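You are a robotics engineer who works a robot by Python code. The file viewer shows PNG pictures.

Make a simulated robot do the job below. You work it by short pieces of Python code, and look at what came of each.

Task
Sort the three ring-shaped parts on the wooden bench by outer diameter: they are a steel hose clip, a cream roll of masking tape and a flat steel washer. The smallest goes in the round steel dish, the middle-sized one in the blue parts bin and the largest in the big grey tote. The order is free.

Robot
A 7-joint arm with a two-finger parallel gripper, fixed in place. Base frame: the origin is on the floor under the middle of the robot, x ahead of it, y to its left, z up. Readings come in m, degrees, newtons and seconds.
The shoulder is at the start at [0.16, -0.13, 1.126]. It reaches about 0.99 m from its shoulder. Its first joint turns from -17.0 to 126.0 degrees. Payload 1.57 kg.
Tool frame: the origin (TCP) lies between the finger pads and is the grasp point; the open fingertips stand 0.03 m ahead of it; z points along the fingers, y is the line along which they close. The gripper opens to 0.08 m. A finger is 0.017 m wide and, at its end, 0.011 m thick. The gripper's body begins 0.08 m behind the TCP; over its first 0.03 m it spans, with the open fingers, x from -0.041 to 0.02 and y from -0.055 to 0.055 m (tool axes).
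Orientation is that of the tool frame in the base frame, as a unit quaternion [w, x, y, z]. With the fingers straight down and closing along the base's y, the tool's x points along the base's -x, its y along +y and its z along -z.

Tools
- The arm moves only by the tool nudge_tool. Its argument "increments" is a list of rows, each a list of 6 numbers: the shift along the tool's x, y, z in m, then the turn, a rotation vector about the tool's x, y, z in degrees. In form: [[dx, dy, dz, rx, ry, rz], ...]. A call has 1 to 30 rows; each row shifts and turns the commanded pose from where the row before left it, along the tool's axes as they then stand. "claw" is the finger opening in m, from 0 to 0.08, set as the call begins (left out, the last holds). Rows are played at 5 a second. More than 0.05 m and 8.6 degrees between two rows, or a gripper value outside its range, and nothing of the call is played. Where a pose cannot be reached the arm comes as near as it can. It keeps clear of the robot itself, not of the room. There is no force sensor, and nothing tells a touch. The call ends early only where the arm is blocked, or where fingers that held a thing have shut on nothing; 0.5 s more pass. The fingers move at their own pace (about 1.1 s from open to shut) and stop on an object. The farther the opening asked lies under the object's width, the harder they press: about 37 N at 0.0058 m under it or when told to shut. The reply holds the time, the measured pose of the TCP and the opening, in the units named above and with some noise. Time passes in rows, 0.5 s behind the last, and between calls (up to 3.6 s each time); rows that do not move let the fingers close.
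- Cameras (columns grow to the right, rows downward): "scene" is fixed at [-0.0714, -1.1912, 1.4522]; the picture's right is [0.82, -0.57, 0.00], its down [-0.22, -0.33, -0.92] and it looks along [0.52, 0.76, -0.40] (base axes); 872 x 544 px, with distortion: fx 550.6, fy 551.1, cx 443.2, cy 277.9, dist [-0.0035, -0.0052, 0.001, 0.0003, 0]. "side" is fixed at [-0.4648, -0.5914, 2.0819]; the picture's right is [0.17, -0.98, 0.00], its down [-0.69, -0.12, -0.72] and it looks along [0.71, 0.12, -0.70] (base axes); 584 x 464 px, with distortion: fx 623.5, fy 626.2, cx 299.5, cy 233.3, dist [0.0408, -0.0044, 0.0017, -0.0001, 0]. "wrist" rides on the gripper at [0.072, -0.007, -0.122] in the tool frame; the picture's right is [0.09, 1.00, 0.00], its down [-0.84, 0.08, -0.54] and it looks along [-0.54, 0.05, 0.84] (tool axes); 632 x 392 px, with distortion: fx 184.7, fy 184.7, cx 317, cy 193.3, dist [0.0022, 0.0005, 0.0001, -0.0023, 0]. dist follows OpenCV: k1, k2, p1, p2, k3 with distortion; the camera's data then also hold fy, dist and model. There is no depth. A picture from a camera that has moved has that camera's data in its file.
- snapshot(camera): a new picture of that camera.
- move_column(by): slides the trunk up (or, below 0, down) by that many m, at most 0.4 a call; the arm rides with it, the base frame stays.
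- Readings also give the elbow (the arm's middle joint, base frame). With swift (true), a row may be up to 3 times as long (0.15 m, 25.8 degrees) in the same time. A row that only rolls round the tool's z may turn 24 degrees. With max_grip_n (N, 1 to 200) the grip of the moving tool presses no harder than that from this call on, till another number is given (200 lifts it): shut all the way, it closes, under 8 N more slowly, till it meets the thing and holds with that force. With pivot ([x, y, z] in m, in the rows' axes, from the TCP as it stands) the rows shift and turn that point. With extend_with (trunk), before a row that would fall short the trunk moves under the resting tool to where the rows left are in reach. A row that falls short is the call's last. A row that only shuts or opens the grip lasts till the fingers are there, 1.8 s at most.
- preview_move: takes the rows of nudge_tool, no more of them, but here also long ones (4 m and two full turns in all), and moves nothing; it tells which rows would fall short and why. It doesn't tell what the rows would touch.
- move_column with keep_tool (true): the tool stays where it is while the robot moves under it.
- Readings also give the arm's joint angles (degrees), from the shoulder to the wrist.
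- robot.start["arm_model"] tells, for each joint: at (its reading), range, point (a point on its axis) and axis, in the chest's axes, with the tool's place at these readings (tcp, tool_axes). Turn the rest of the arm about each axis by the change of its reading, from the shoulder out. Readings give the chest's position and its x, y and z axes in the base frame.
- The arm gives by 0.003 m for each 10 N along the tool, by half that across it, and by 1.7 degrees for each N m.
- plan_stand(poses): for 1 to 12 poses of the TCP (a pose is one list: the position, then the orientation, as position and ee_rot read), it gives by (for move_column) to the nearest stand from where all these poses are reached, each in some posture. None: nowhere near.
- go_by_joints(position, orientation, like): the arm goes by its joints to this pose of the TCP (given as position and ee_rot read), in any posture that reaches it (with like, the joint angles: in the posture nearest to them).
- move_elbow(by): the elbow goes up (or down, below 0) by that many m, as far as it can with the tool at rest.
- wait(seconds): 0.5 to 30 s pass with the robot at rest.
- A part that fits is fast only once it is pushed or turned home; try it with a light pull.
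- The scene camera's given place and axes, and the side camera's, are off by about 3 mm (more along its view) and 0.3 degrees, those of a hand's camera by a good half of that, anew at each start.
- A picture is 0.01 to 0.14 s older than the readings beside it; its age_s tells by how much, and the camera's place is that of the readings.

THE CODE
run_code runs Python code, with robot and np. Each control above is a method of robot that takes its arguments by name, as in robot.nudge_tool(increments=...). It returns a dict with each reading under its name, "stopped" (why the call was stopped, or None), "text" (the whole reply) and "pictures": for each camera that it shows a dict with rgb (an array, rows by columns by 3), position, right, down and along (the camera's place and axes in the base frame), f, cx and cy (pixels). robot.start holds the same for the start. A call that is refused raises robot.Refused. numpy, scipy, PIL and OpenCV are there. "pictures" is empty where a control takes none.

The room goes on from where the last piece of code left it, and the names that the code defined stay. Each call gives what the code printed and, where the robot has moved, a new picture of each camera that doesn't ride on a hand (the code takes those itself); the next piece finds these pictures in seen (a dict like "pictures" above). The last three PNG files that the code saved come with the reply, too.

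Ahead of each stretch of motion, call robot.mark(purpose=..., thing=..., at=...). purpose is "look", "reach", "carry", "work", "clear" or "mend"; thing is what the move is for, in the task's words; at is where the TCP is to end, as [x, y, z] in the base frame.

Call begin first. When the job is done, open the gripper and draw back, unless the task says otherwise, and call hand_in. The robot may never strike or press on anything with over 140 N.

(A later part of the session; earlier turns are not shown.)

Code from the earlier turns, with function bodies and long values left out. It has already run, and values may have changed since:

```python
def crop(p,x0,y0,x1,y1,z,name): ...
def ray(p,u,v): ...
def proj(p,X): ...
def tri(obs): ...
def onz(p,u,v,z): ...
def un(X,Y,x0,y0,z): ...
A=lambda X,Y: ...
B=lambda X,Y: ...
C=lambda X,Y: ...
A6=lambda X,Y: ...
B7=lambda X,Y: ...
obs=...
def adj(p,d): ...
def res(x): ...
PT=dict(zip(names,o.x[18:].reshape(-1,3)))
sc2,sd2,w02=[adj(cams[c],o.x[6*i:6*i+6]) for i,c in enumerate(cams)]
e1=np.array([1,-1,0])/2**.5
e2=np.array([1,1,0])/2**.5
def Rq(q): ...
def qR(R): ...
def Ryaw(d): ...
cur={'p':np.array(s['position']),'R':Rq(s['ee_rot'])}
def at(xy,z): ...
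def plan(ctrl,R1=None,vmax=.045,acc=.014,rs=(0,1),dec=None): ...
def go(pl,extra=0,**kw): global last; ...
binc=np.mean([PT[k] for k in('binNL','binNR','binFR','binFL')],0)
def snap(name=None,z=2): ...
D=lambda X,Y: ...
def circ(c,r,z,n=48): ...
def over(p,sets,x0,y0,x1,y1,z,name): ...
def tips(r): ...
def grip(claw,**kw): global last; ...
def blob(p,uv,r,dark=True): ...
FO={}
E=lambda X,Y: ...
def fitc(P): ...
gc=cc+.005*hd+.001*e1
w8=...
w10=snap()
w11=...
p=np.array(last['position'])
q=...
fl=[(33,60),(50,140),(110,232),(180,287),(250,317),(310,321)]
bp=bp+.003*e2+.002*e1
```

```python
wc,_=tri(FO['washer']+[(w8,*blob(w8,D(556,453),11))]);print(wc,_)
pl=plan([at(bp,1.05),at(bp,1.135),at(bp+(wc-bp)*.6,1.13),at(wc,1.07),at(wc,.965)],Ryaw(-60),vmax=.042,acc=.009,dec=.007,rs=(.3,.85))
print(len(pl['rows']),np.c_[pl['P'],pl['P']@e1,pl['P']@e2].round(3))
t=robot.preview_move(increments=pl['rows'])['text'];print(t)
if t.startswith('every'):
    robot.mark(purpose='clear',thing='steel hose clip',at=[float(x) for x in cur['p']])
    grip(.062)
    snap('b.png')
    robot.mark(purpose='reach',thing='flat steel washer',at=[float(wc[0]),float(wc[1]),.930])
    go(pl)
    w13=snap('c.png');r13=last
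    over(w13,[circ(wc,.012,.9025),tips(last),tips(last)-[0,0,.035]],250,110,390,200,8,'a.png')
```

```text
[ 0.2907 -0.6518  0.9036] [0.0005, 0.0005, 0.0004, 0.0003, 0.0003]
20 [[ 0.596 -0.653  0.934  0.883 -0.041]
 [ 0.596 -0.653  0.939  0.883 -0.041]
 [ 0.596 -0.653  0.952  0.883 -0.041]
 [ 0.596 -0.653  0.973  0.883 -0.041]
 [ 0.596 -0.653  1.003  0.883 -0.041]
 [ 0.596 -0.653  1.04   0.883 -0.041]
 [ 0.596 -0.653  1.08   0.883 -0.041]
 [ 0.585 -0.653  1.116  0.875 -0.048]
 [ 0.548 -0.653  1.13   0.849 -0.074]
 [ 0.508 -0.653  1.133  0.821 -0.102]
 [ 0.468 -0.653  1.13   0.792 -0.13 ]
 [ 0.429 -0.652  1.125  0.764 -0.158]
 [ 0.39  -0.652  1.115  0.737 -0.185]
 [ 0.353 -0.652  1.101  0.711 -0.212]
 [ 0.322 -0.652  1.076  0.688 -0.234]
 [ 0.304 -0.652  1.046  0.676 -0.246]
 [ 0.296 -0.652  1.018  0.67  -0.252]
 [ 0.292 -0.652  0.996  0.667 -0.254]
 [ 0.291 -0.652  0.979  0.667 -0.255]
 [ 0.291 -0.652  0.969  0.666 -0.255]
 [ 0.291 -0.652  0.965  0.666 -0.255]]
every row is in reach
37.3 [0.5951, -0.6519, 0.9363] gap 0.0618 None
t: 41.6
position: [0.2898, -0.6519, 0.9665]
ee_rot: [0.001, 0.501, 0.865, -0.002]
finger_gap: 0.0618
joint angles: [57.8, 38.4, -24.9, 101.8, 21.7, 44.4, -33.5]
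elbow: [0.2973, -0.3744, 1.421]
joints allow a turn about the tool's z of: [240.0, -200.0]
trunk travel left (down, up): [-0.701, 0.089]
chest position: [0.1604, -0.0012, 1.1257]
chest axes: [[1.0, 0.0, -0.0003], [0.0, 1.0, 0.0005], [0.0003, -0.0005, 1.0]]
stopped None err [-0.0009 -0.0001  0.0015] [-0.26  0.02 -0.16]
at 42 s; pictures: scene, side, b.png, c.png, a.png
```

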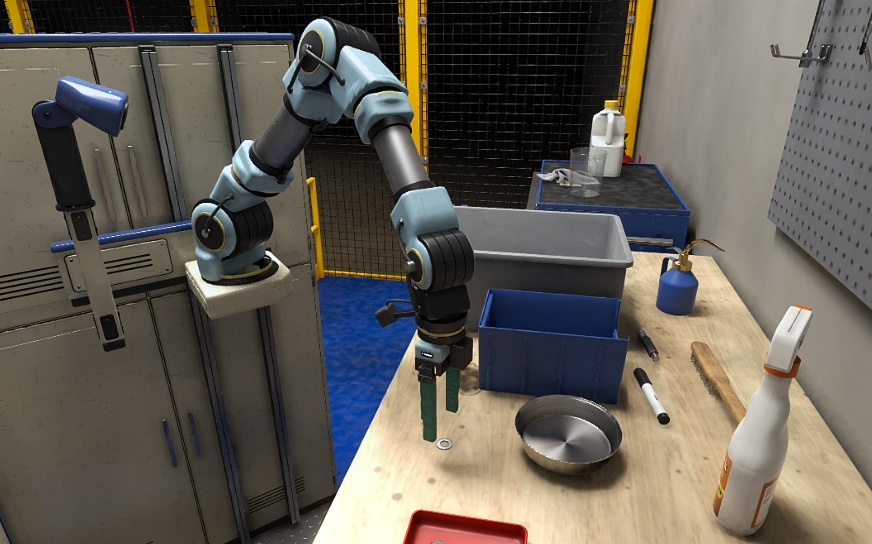

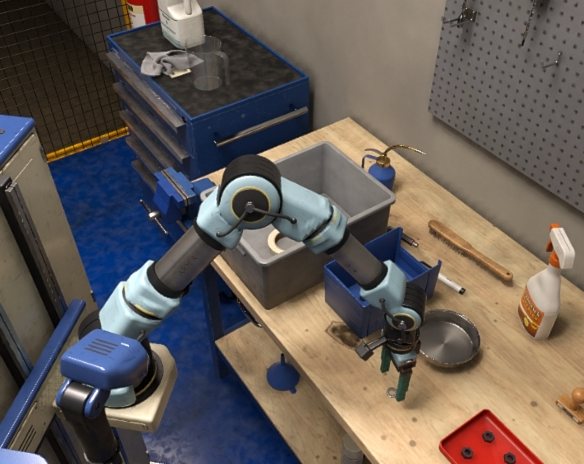

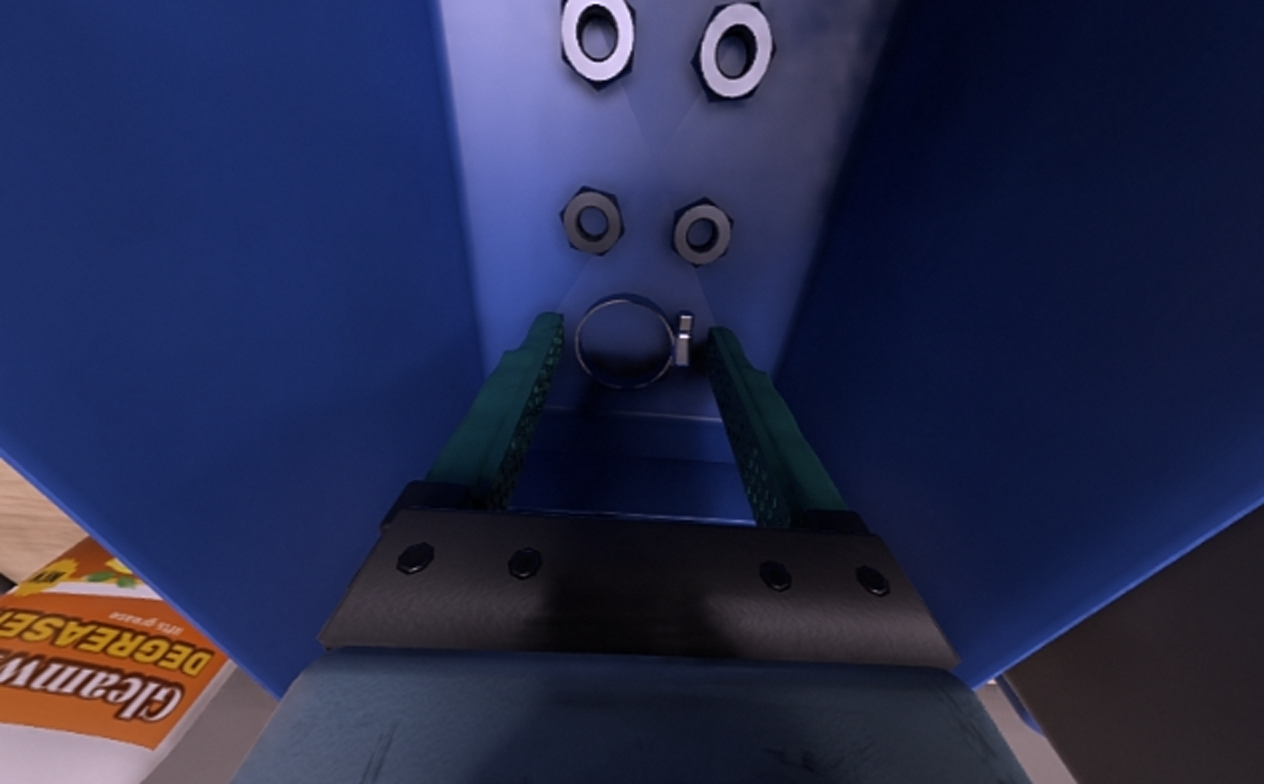

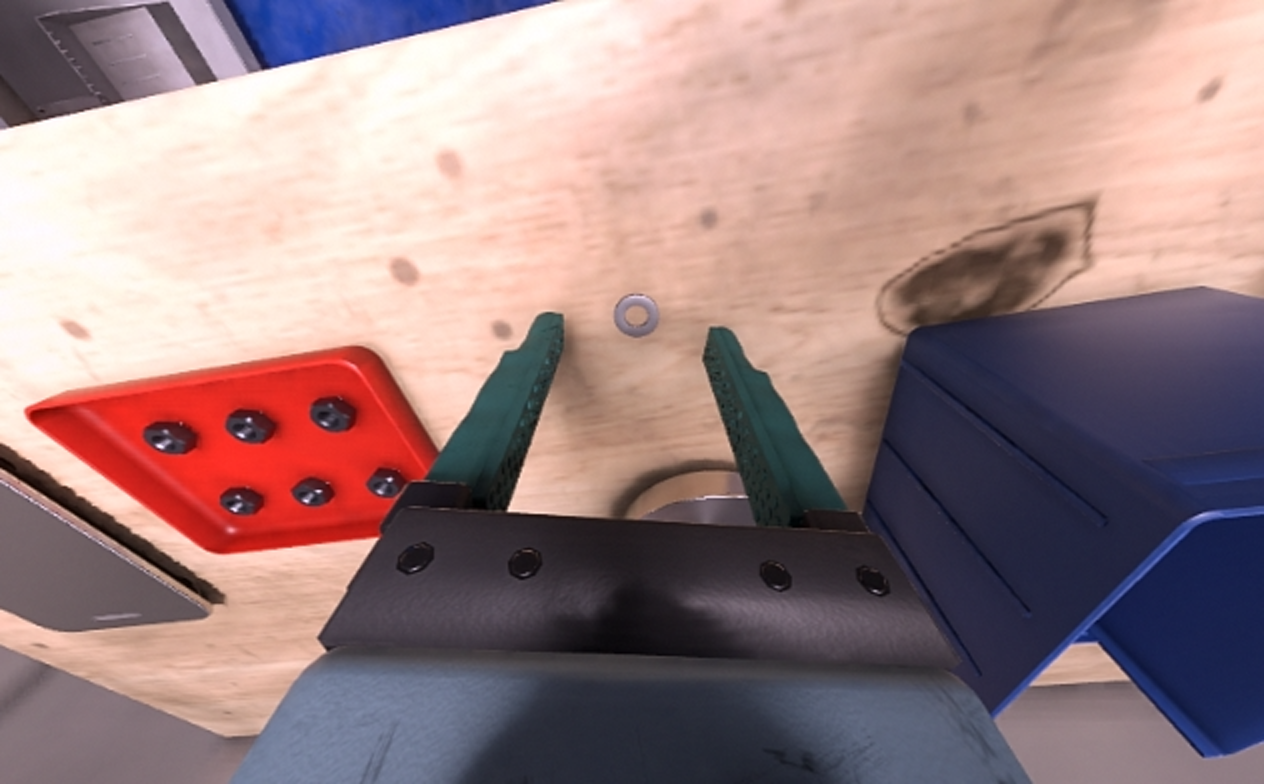

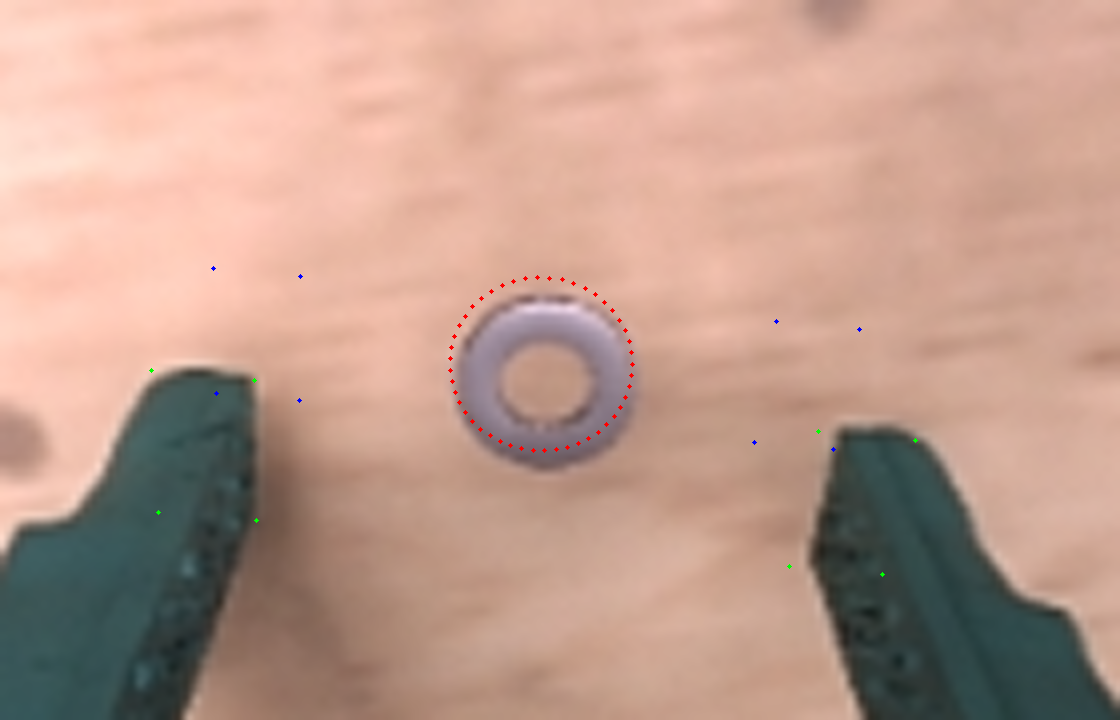

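```python
uv=un(546,382,250,110,8)
print('washer',tri(FO['washer']+[(w13,*uv)]*2))
for n,u,r in[('knot1',(709,218),7),('k3',(502,329),7),('k4',(404,271),10),('k5',(449,164),12)]:print(n,tri(FO[n]+[(w13,*blob(w13,D(*u),r))]*2))
wc=onz(w13,*uv,.9025);print(wc)
gw=wc+cur['R'].apply([-.0005,-.0005,0])
robot.mark(purpose='reach',thing='flat steel washer',at=[float(gw[0]),float(gw[1]),.930])
go(plan([at(gw,.95),at(gw,.929)],vmax=.012,acc=.006,dec=.0025),claw=.042)
w14=snap('c.png');r14=last
over(w14,[circ(wc,.012,.9025),tips(last)],260,125,380,205,9,'a.png')
crop(robot.snapshot(camera='scene')['pictures']['scene'],410,410,480,470,14,'b.png')
```

```text
washer (array([ 0.2911, -0.6523,  0.9036]), [0.001, 0.0008, 0.0006, 0.0004, 0.0012, 0.0012])
knot1 (array([ 0.2915, -0.5952,  0.9017]), [0.0011, 0.001, 0.0005, 0.0003, 0.0012, 0.0012])
k3 (array([ 0.2371, -0.7019,  0.9024]), [0.0011, 0.0008, 0.0005, 0.0003, 0.0012, 0.0012])
k4 (array([ 0.1843, -0.701 ,  0.902 ]), [0.001, 0.0007, 0.0005, 0.0003, 0.0012, 0.0012])
k5 (array([ 0.1867, -0.6433,  0.9019]), [0.0009, 0.0008, 0.0004, 0.0003, 0.0011, 0.0011])
[ 0.29250541 -0.65313493  0.9025    ]
t: 43.2
position: [0.2901, -0.6562, 0.93]
ee_rot: [-0.002, 0.5, 0.866, -0.001]
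finger_gap: 0.0435
joint angles: [59.2, 42.0, -23.0, 101.7, 23.2, 41.0, -34.6]
elbow: [0.2974, -0.3917, 1.3996]
joints allow a turn about the tool's z of: [240.0, -200.0]
trunk travel left (down, up): [-0.701, 0.089]
chest position: [0.1604, 0.0, 1.1263]
chest axes: [[1.0, 0.0, -0.0003], [0.0, 1.0, 0.0005], [0.0003, -0.0005, 1.0]]
stopped None err [-0.0022 -0.0024  0.001 ] [ 0.02  0.26 -0.  ]
at 43 s; pictures: scene, side, c.png, a.png, b.png
```

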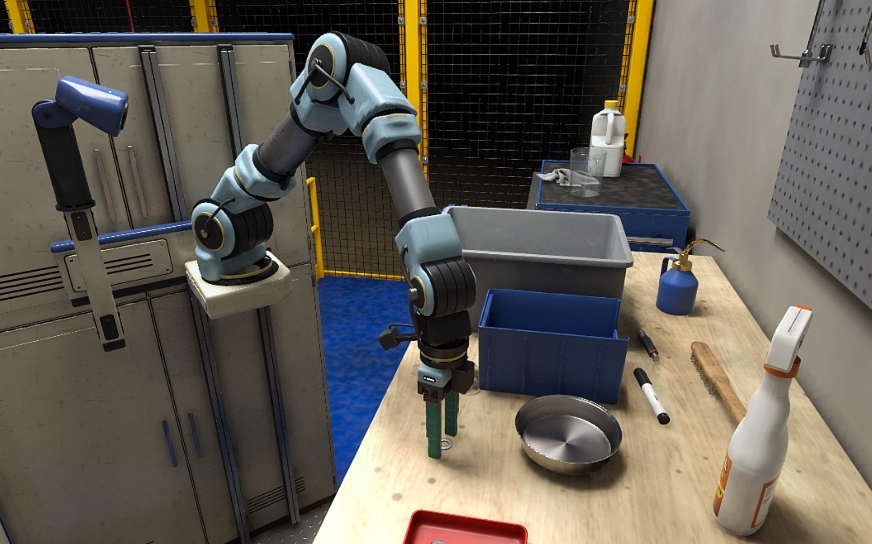

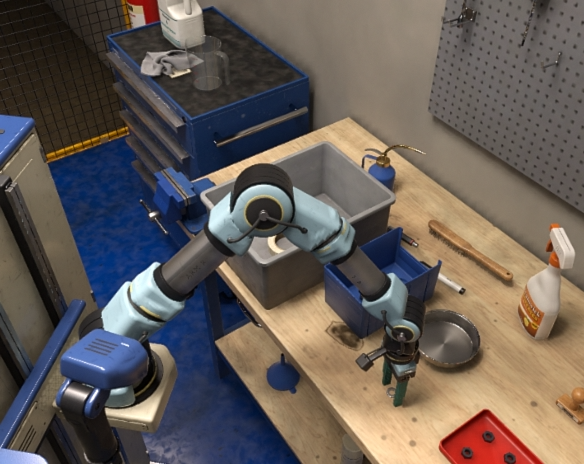

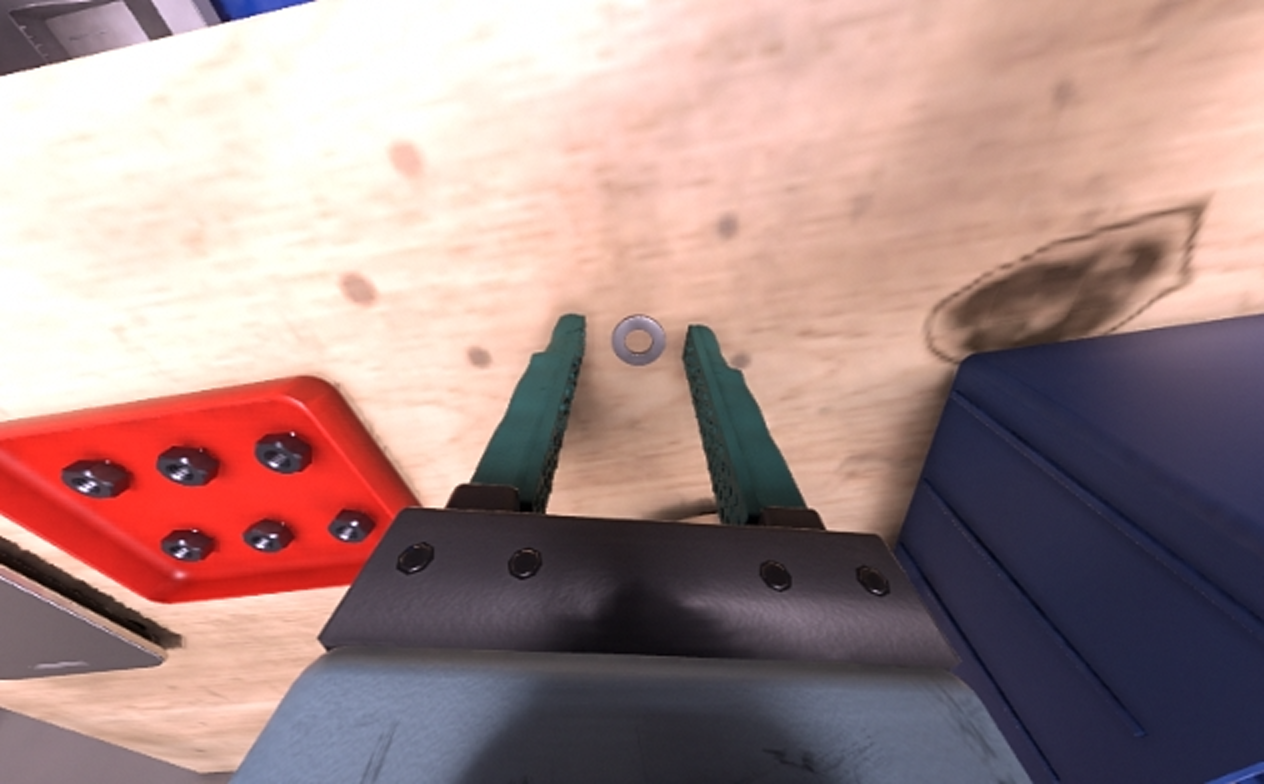

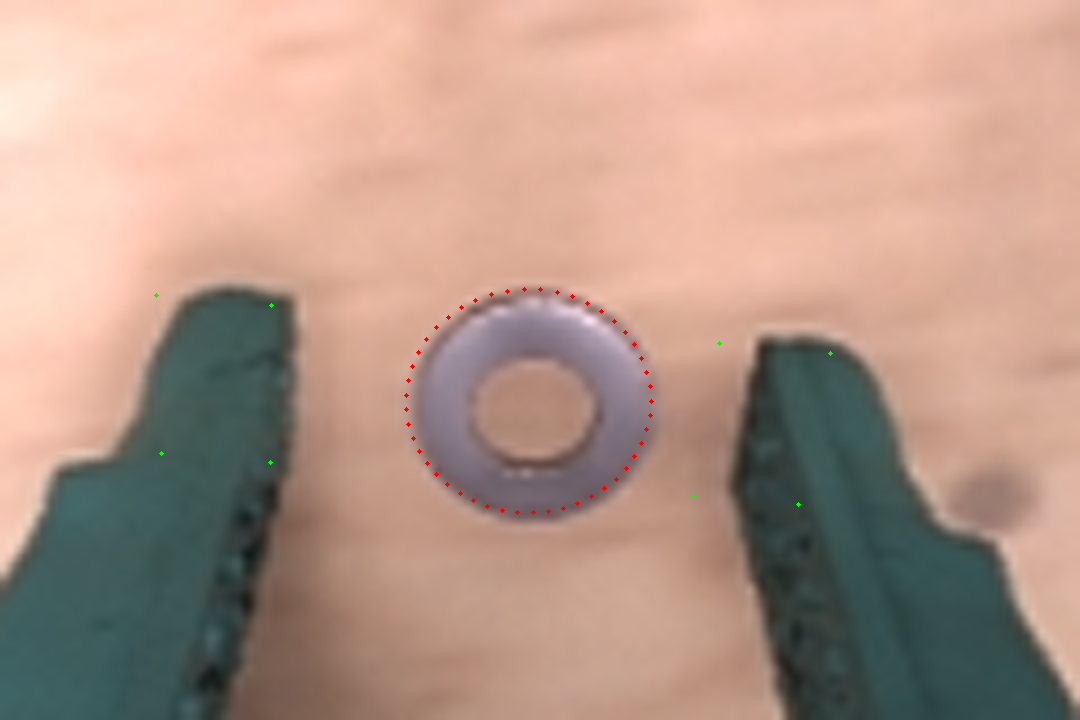

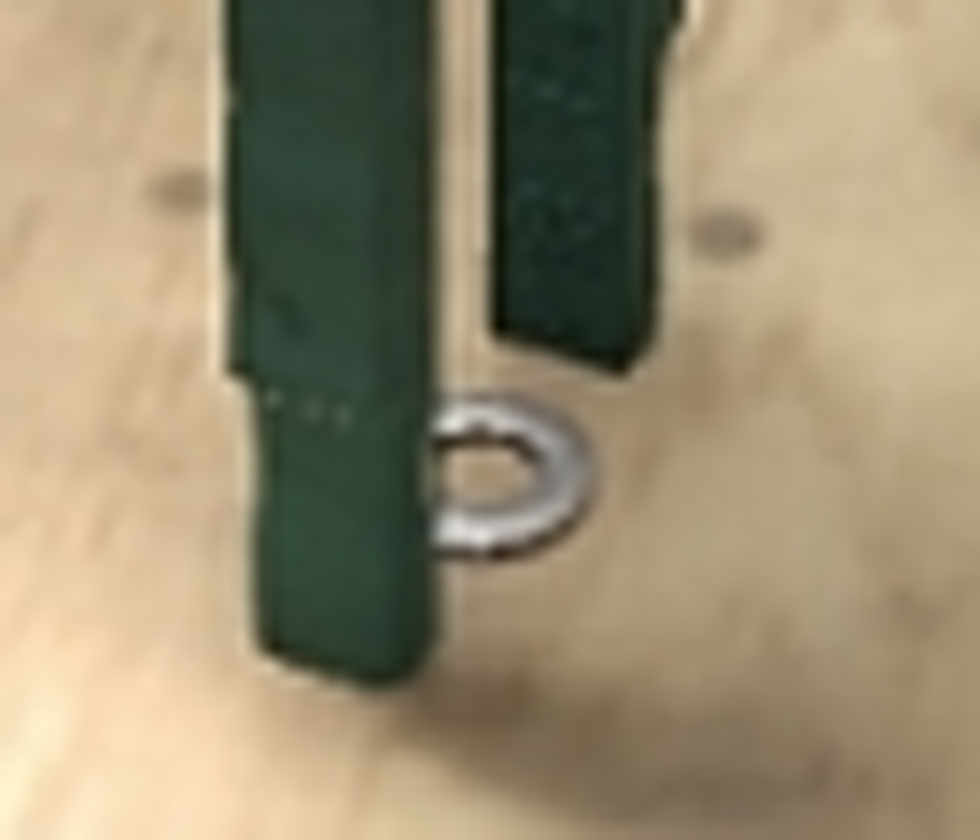

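```python
grip(0,max_grip_n=20)
w15=snap();r15=last;crop(w15,260,125,380,205,9,'a.png')
dp=np.array([.4315,-.7625,.912])
pl=plan([at(gw,1.02),at(dp,1.04),at(dp,.96)],vmax=.035,acc=.008,dec=.006)
print(len(pl['rows']),np.c_[pl['P'],np.linalg.norm((pl['P']-dp)[:,:2],axis=1)].round(3))
```

```text
44.9 [0.2904, -0.656, 0.9302] gap 0.0223 None
14 [[ 0.292 -0.654  0.929  0.177]
 [ 0.292 -0.654  0.933  0.177]
 [ 0.293 -0.654  0.944  0.176]
 [ 0.295 -0.656  0.962  0.173]
 [ 0.302 -0.661  0.985  0.165]
 [ 0.317 -0.673  1.009  0.145]
 [ 0.34  -0.691  1.024  0.116]
 [ 0.365 -0.711  1.03   0.084]
 [ 0.391 -0.731  1.03   0.052]
 [ 0.412 -0.747  1.02   0.025]
 [ 0.424 -0.757  1.002  0.009]
 [ 0.43  -0.761  0.985  0.003]
 [ 0.431 -0.762  0.971  0.   ]
 [ 0.431 -0.762  0.963  0.   ]
 [ 0.432 -0.762  0.96   0.   ]]
at 45 s; pictures: scene, side, a.png
```

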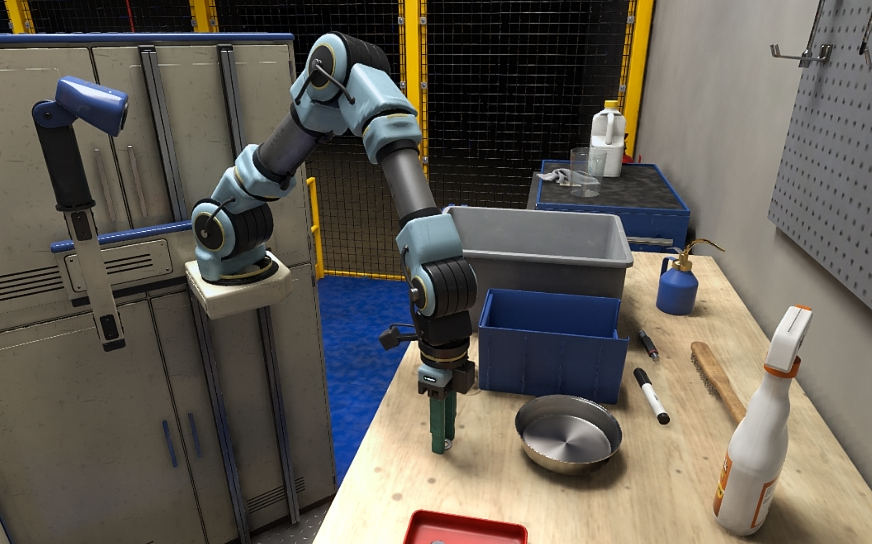

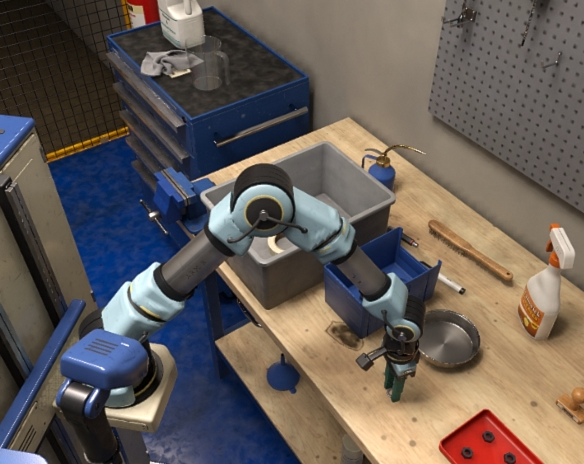

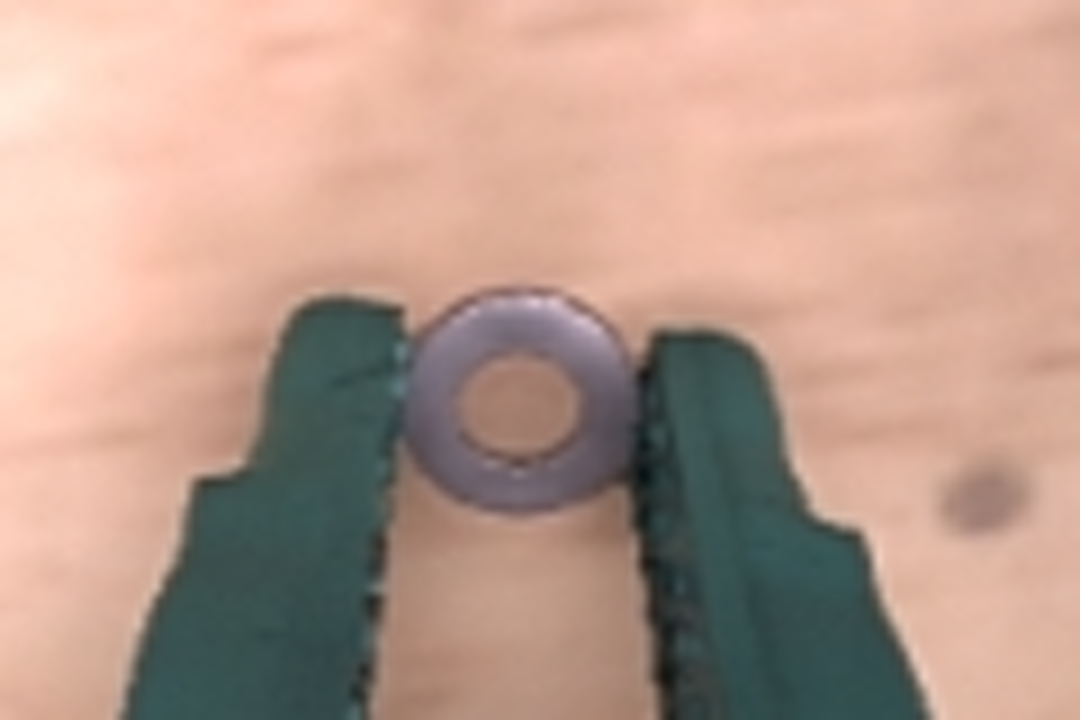

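```python
pl=plan([at(gw,1.02),at(dp,1.04),at(dp,.9395)],vmax=.035,acc=.008,dec=.004)
t=robot.preview_move(increments=pl['rows'])['text'];print(t)
if t.startswith('every'):
    robot.mark(purpose='carry',thing='flat steel washer',at=[float(dp[0]),float(dp[1]),.940])
    go(pl);w16=snap('c.png');r16=last
    over(w16,[circ(dp,.062,.912),circ(dp,.0748,.942)],180,50,460,270,4,'a.png')
    crop(robot.snapshot(camera='scene')['pictures']['scene'],505,380,635,485,8,'b.png')
```

```text
every row is in reach
t: 48.2
position: [0.4318, -0.7632, 0.9432]
ee_rot: [-0.002, 0.5, 0.866, -0.001]
finger_gap: 0.0224
joint angles: [55.4, 59.1, -23.5, 62.6, 22.4, 62.6, -18.7]
elbow: [0.3523, -0.4387, 1.3045]
joints allow a turn about the tool's z of: [210.0, -190.0]
trunk travel left (down, up): [-0.701, 0.089]
chest position: [0.1603, 0.0002, 1.1265]
chest axes: [[1.0, 0.0, -0.0003], [0.0, 1.0, 0.0003], [0.0003, -0.0003, 1.0]]
stopped None err [ 0.0003 -0.0007  0.0037] [ 0.02  0.26 -0.  ]
at 48 s; pictures: scene, side, c.png, a.png, b.png
```

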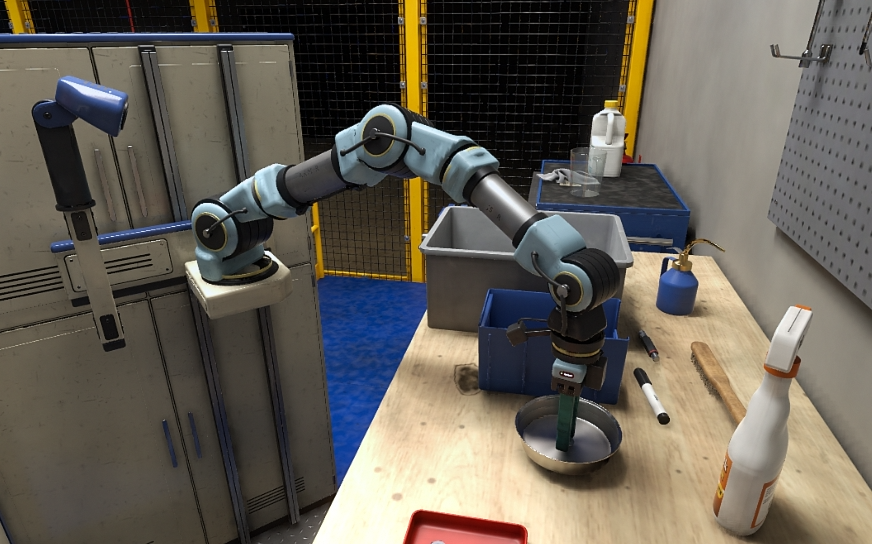

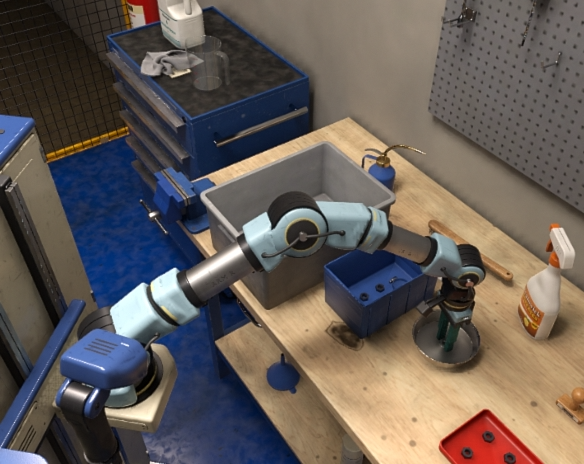

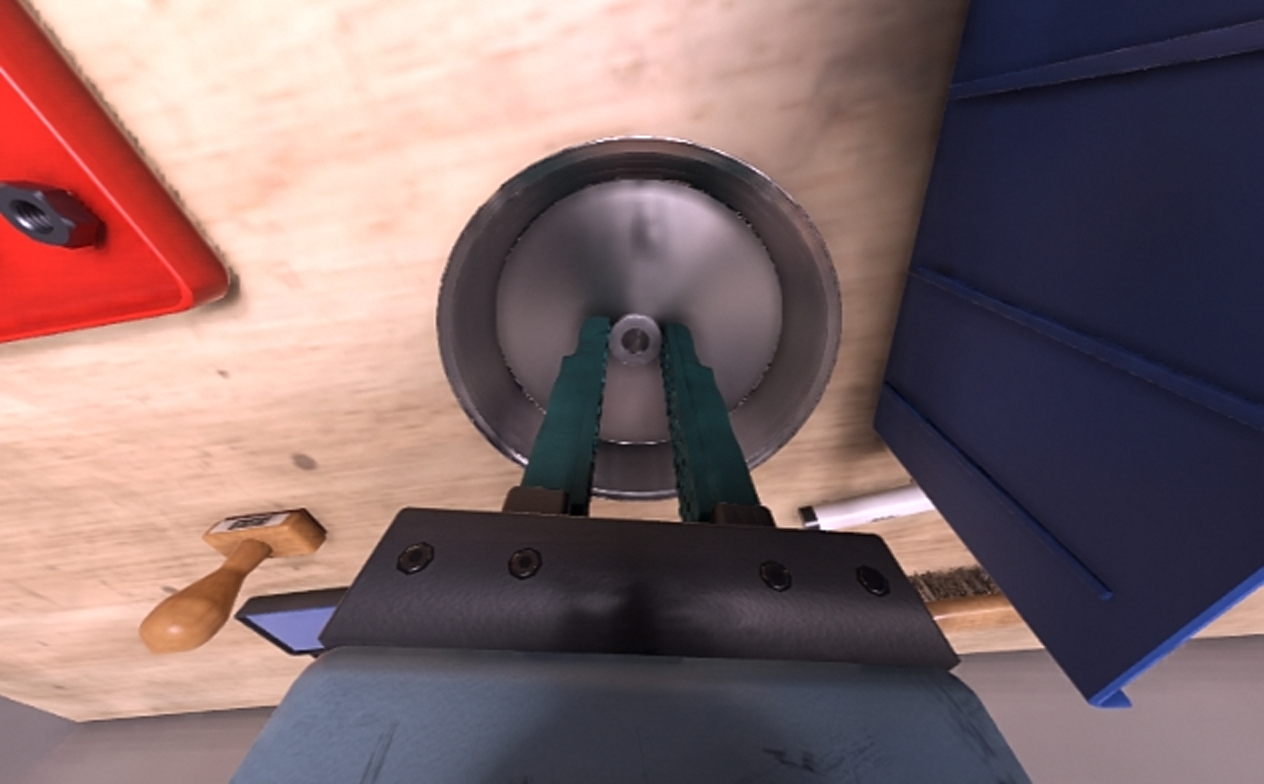

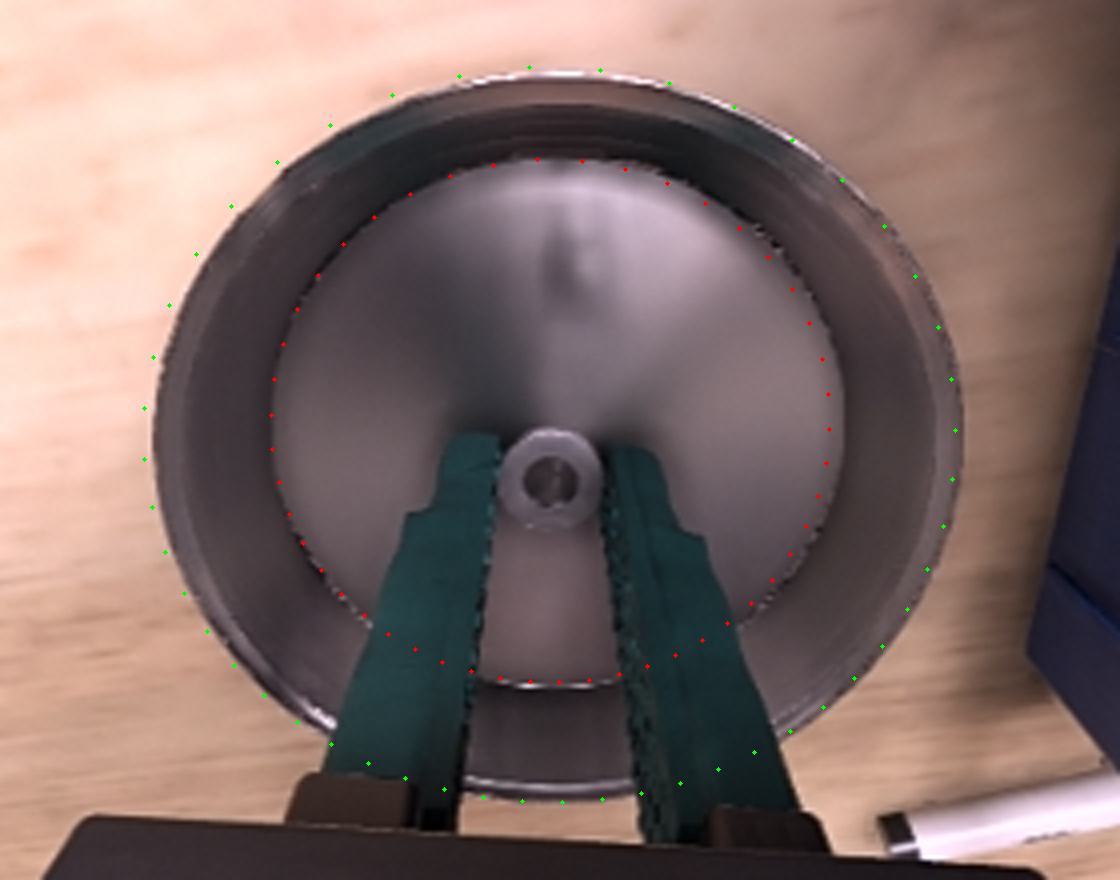

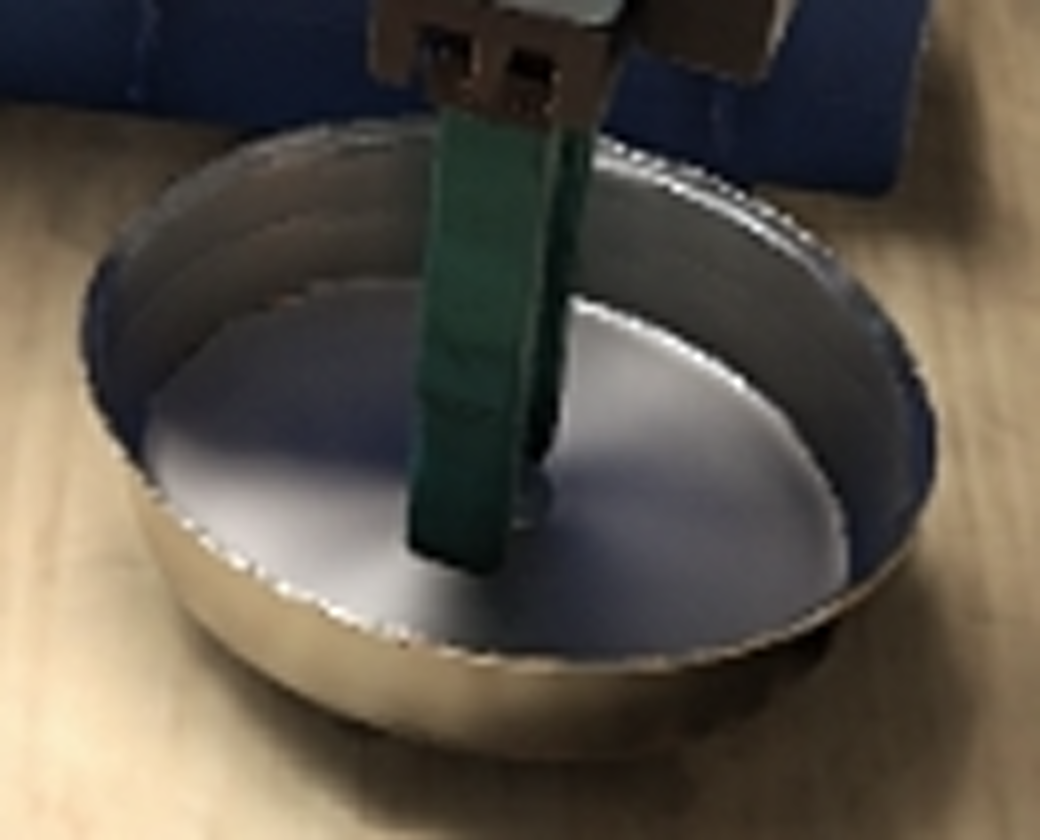

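```python
end=np.array([.36,-.66,1.16])
robot.mark(purpose='clear',thing='flat steel washer',at=[float(x) for x in end])
grip(.036)
if last['finger_gap']>.028:
    go(plan([at(dp,1.08),end],vmax=.04,acc=.01),claw=.08)
w17=snap('c.png')
crop(robot.snapshot(camera='side')['pictures']['side'],190,130,500,380,4,'a.png')
crop(robot.snapshot(camera='scene')['pictures']['scene'],400,190,660,490,4,'b.png')
```

```text
48.7 [0.431, -0.7632, 0.9439] gap 0.0355 None
t: 51.4
position: [0.3598, -0.659, 1.1625]
ee_rot: [0.0, 0.5, 0.866, 0.001]
finger_gap: 0.0796
joint angles: [49.6, 29.1, -29.6, 82.8, 14.7, 71.9, -20.5]
elbow: [0.2917, -0.3143, 1.461]
joints allow a turn about the tool's z of: [220.0, -170.0]
trunk travel left (down, up): [-0.701, 0.089]
chest position: [0.1604, 0.0, 1.1262]
chest axes: [[1.0, 0.0, -0.0004], [0.0, 1.0, 0.0004], [0.0004, -0.0004, 1.0]]
stopped None err [-0.0002  0.001   0.0025] [ 0.1  -0.06 -0.  ]
at 51 s; pictures: scene, side, c.png, a.png, b.png
```

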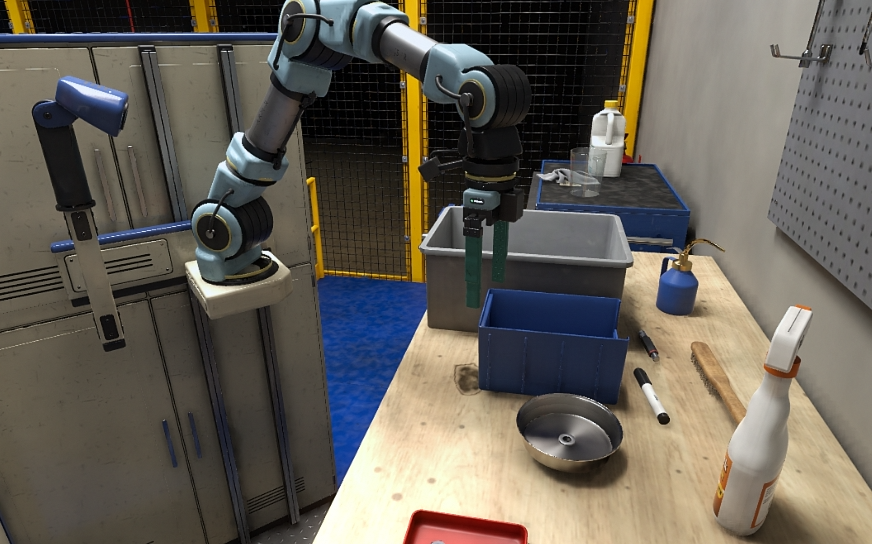

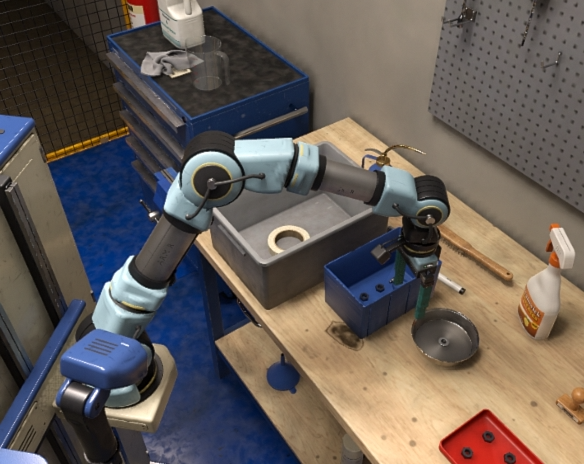

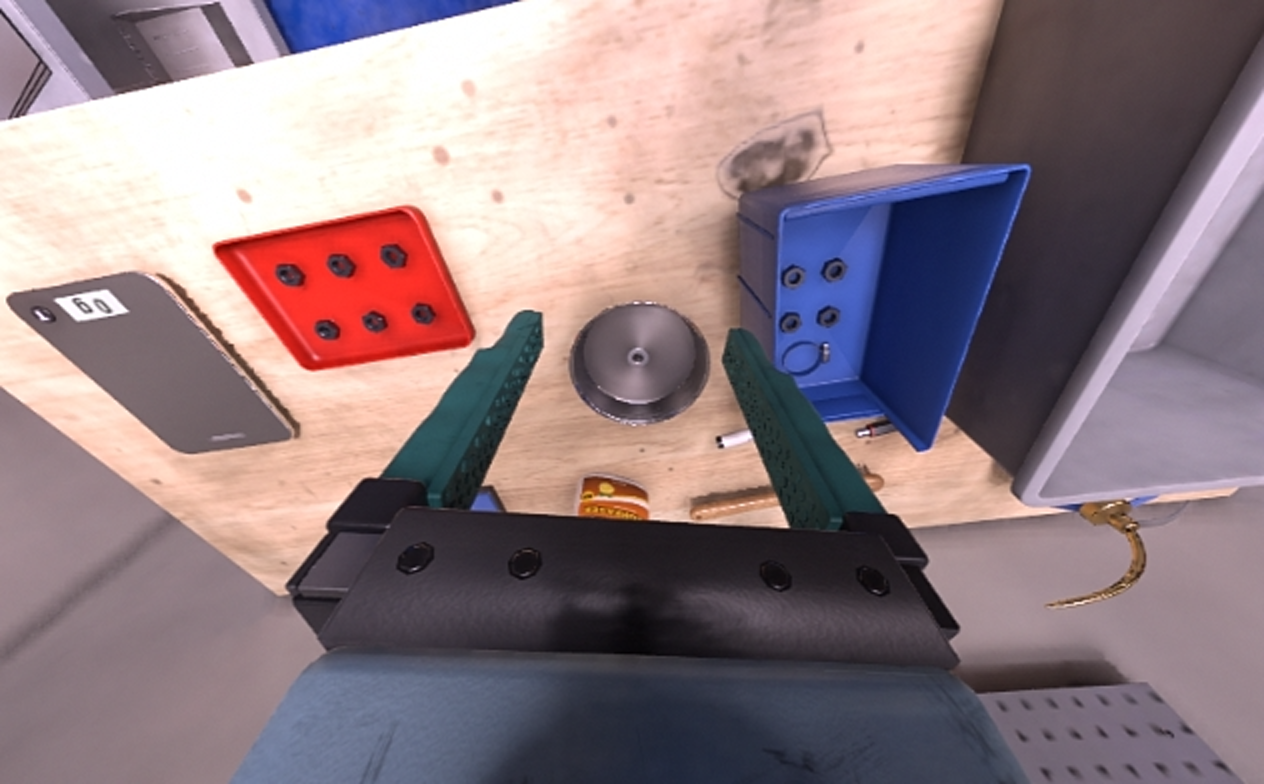

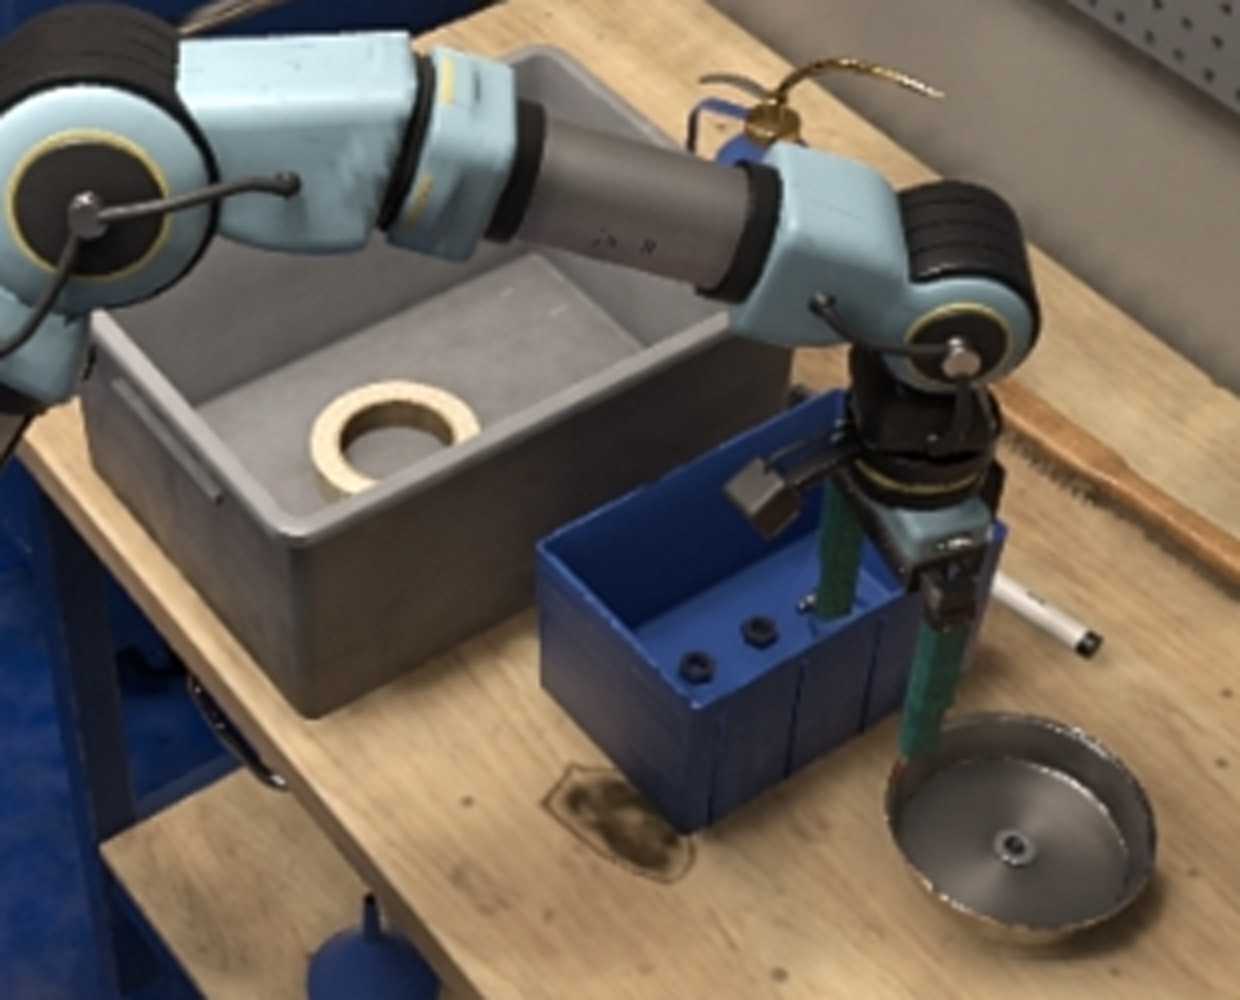

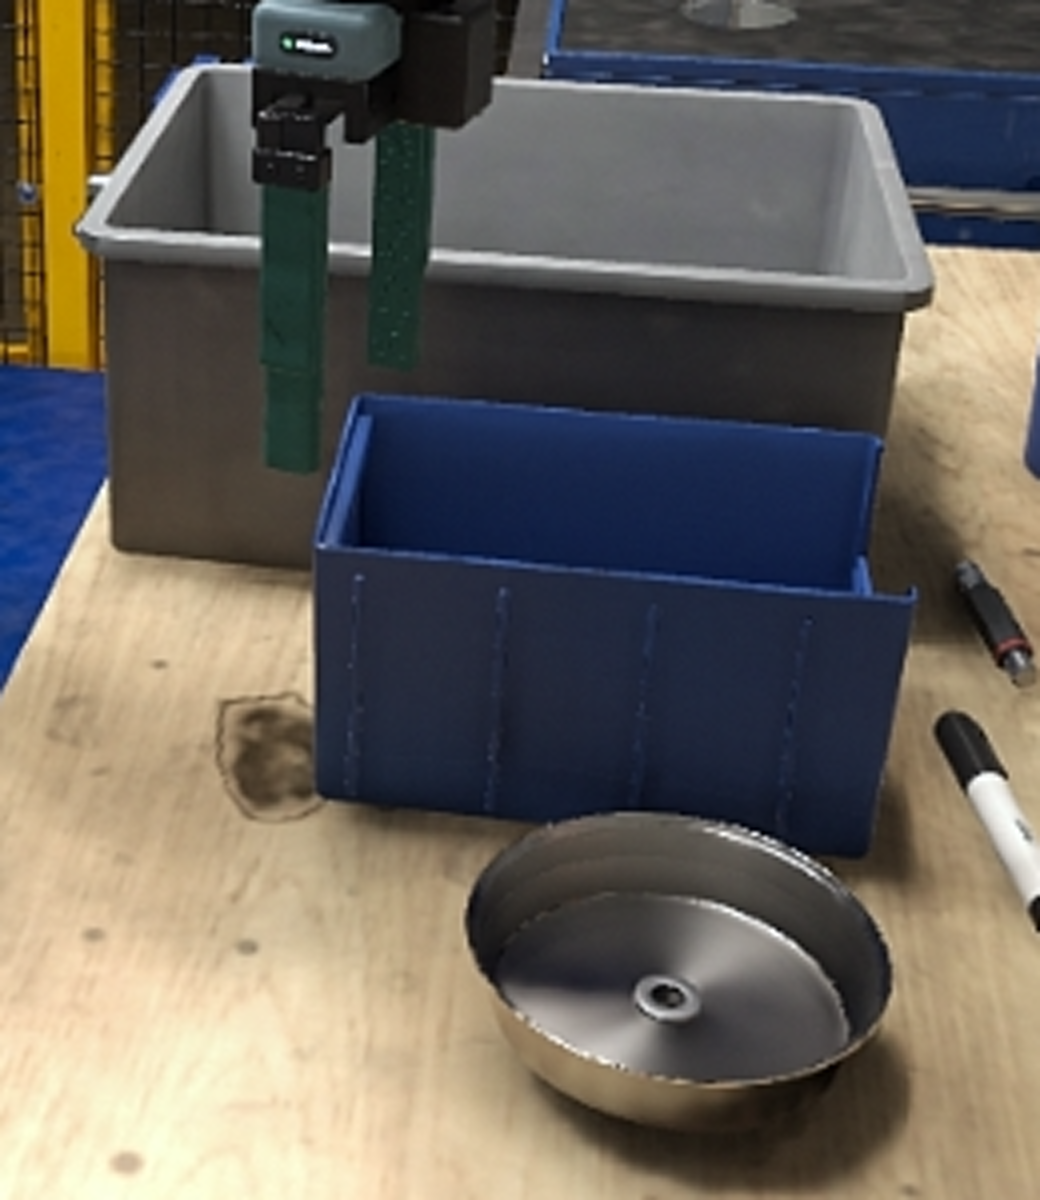

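Request:
hand_in()

```text
Handed in.
```

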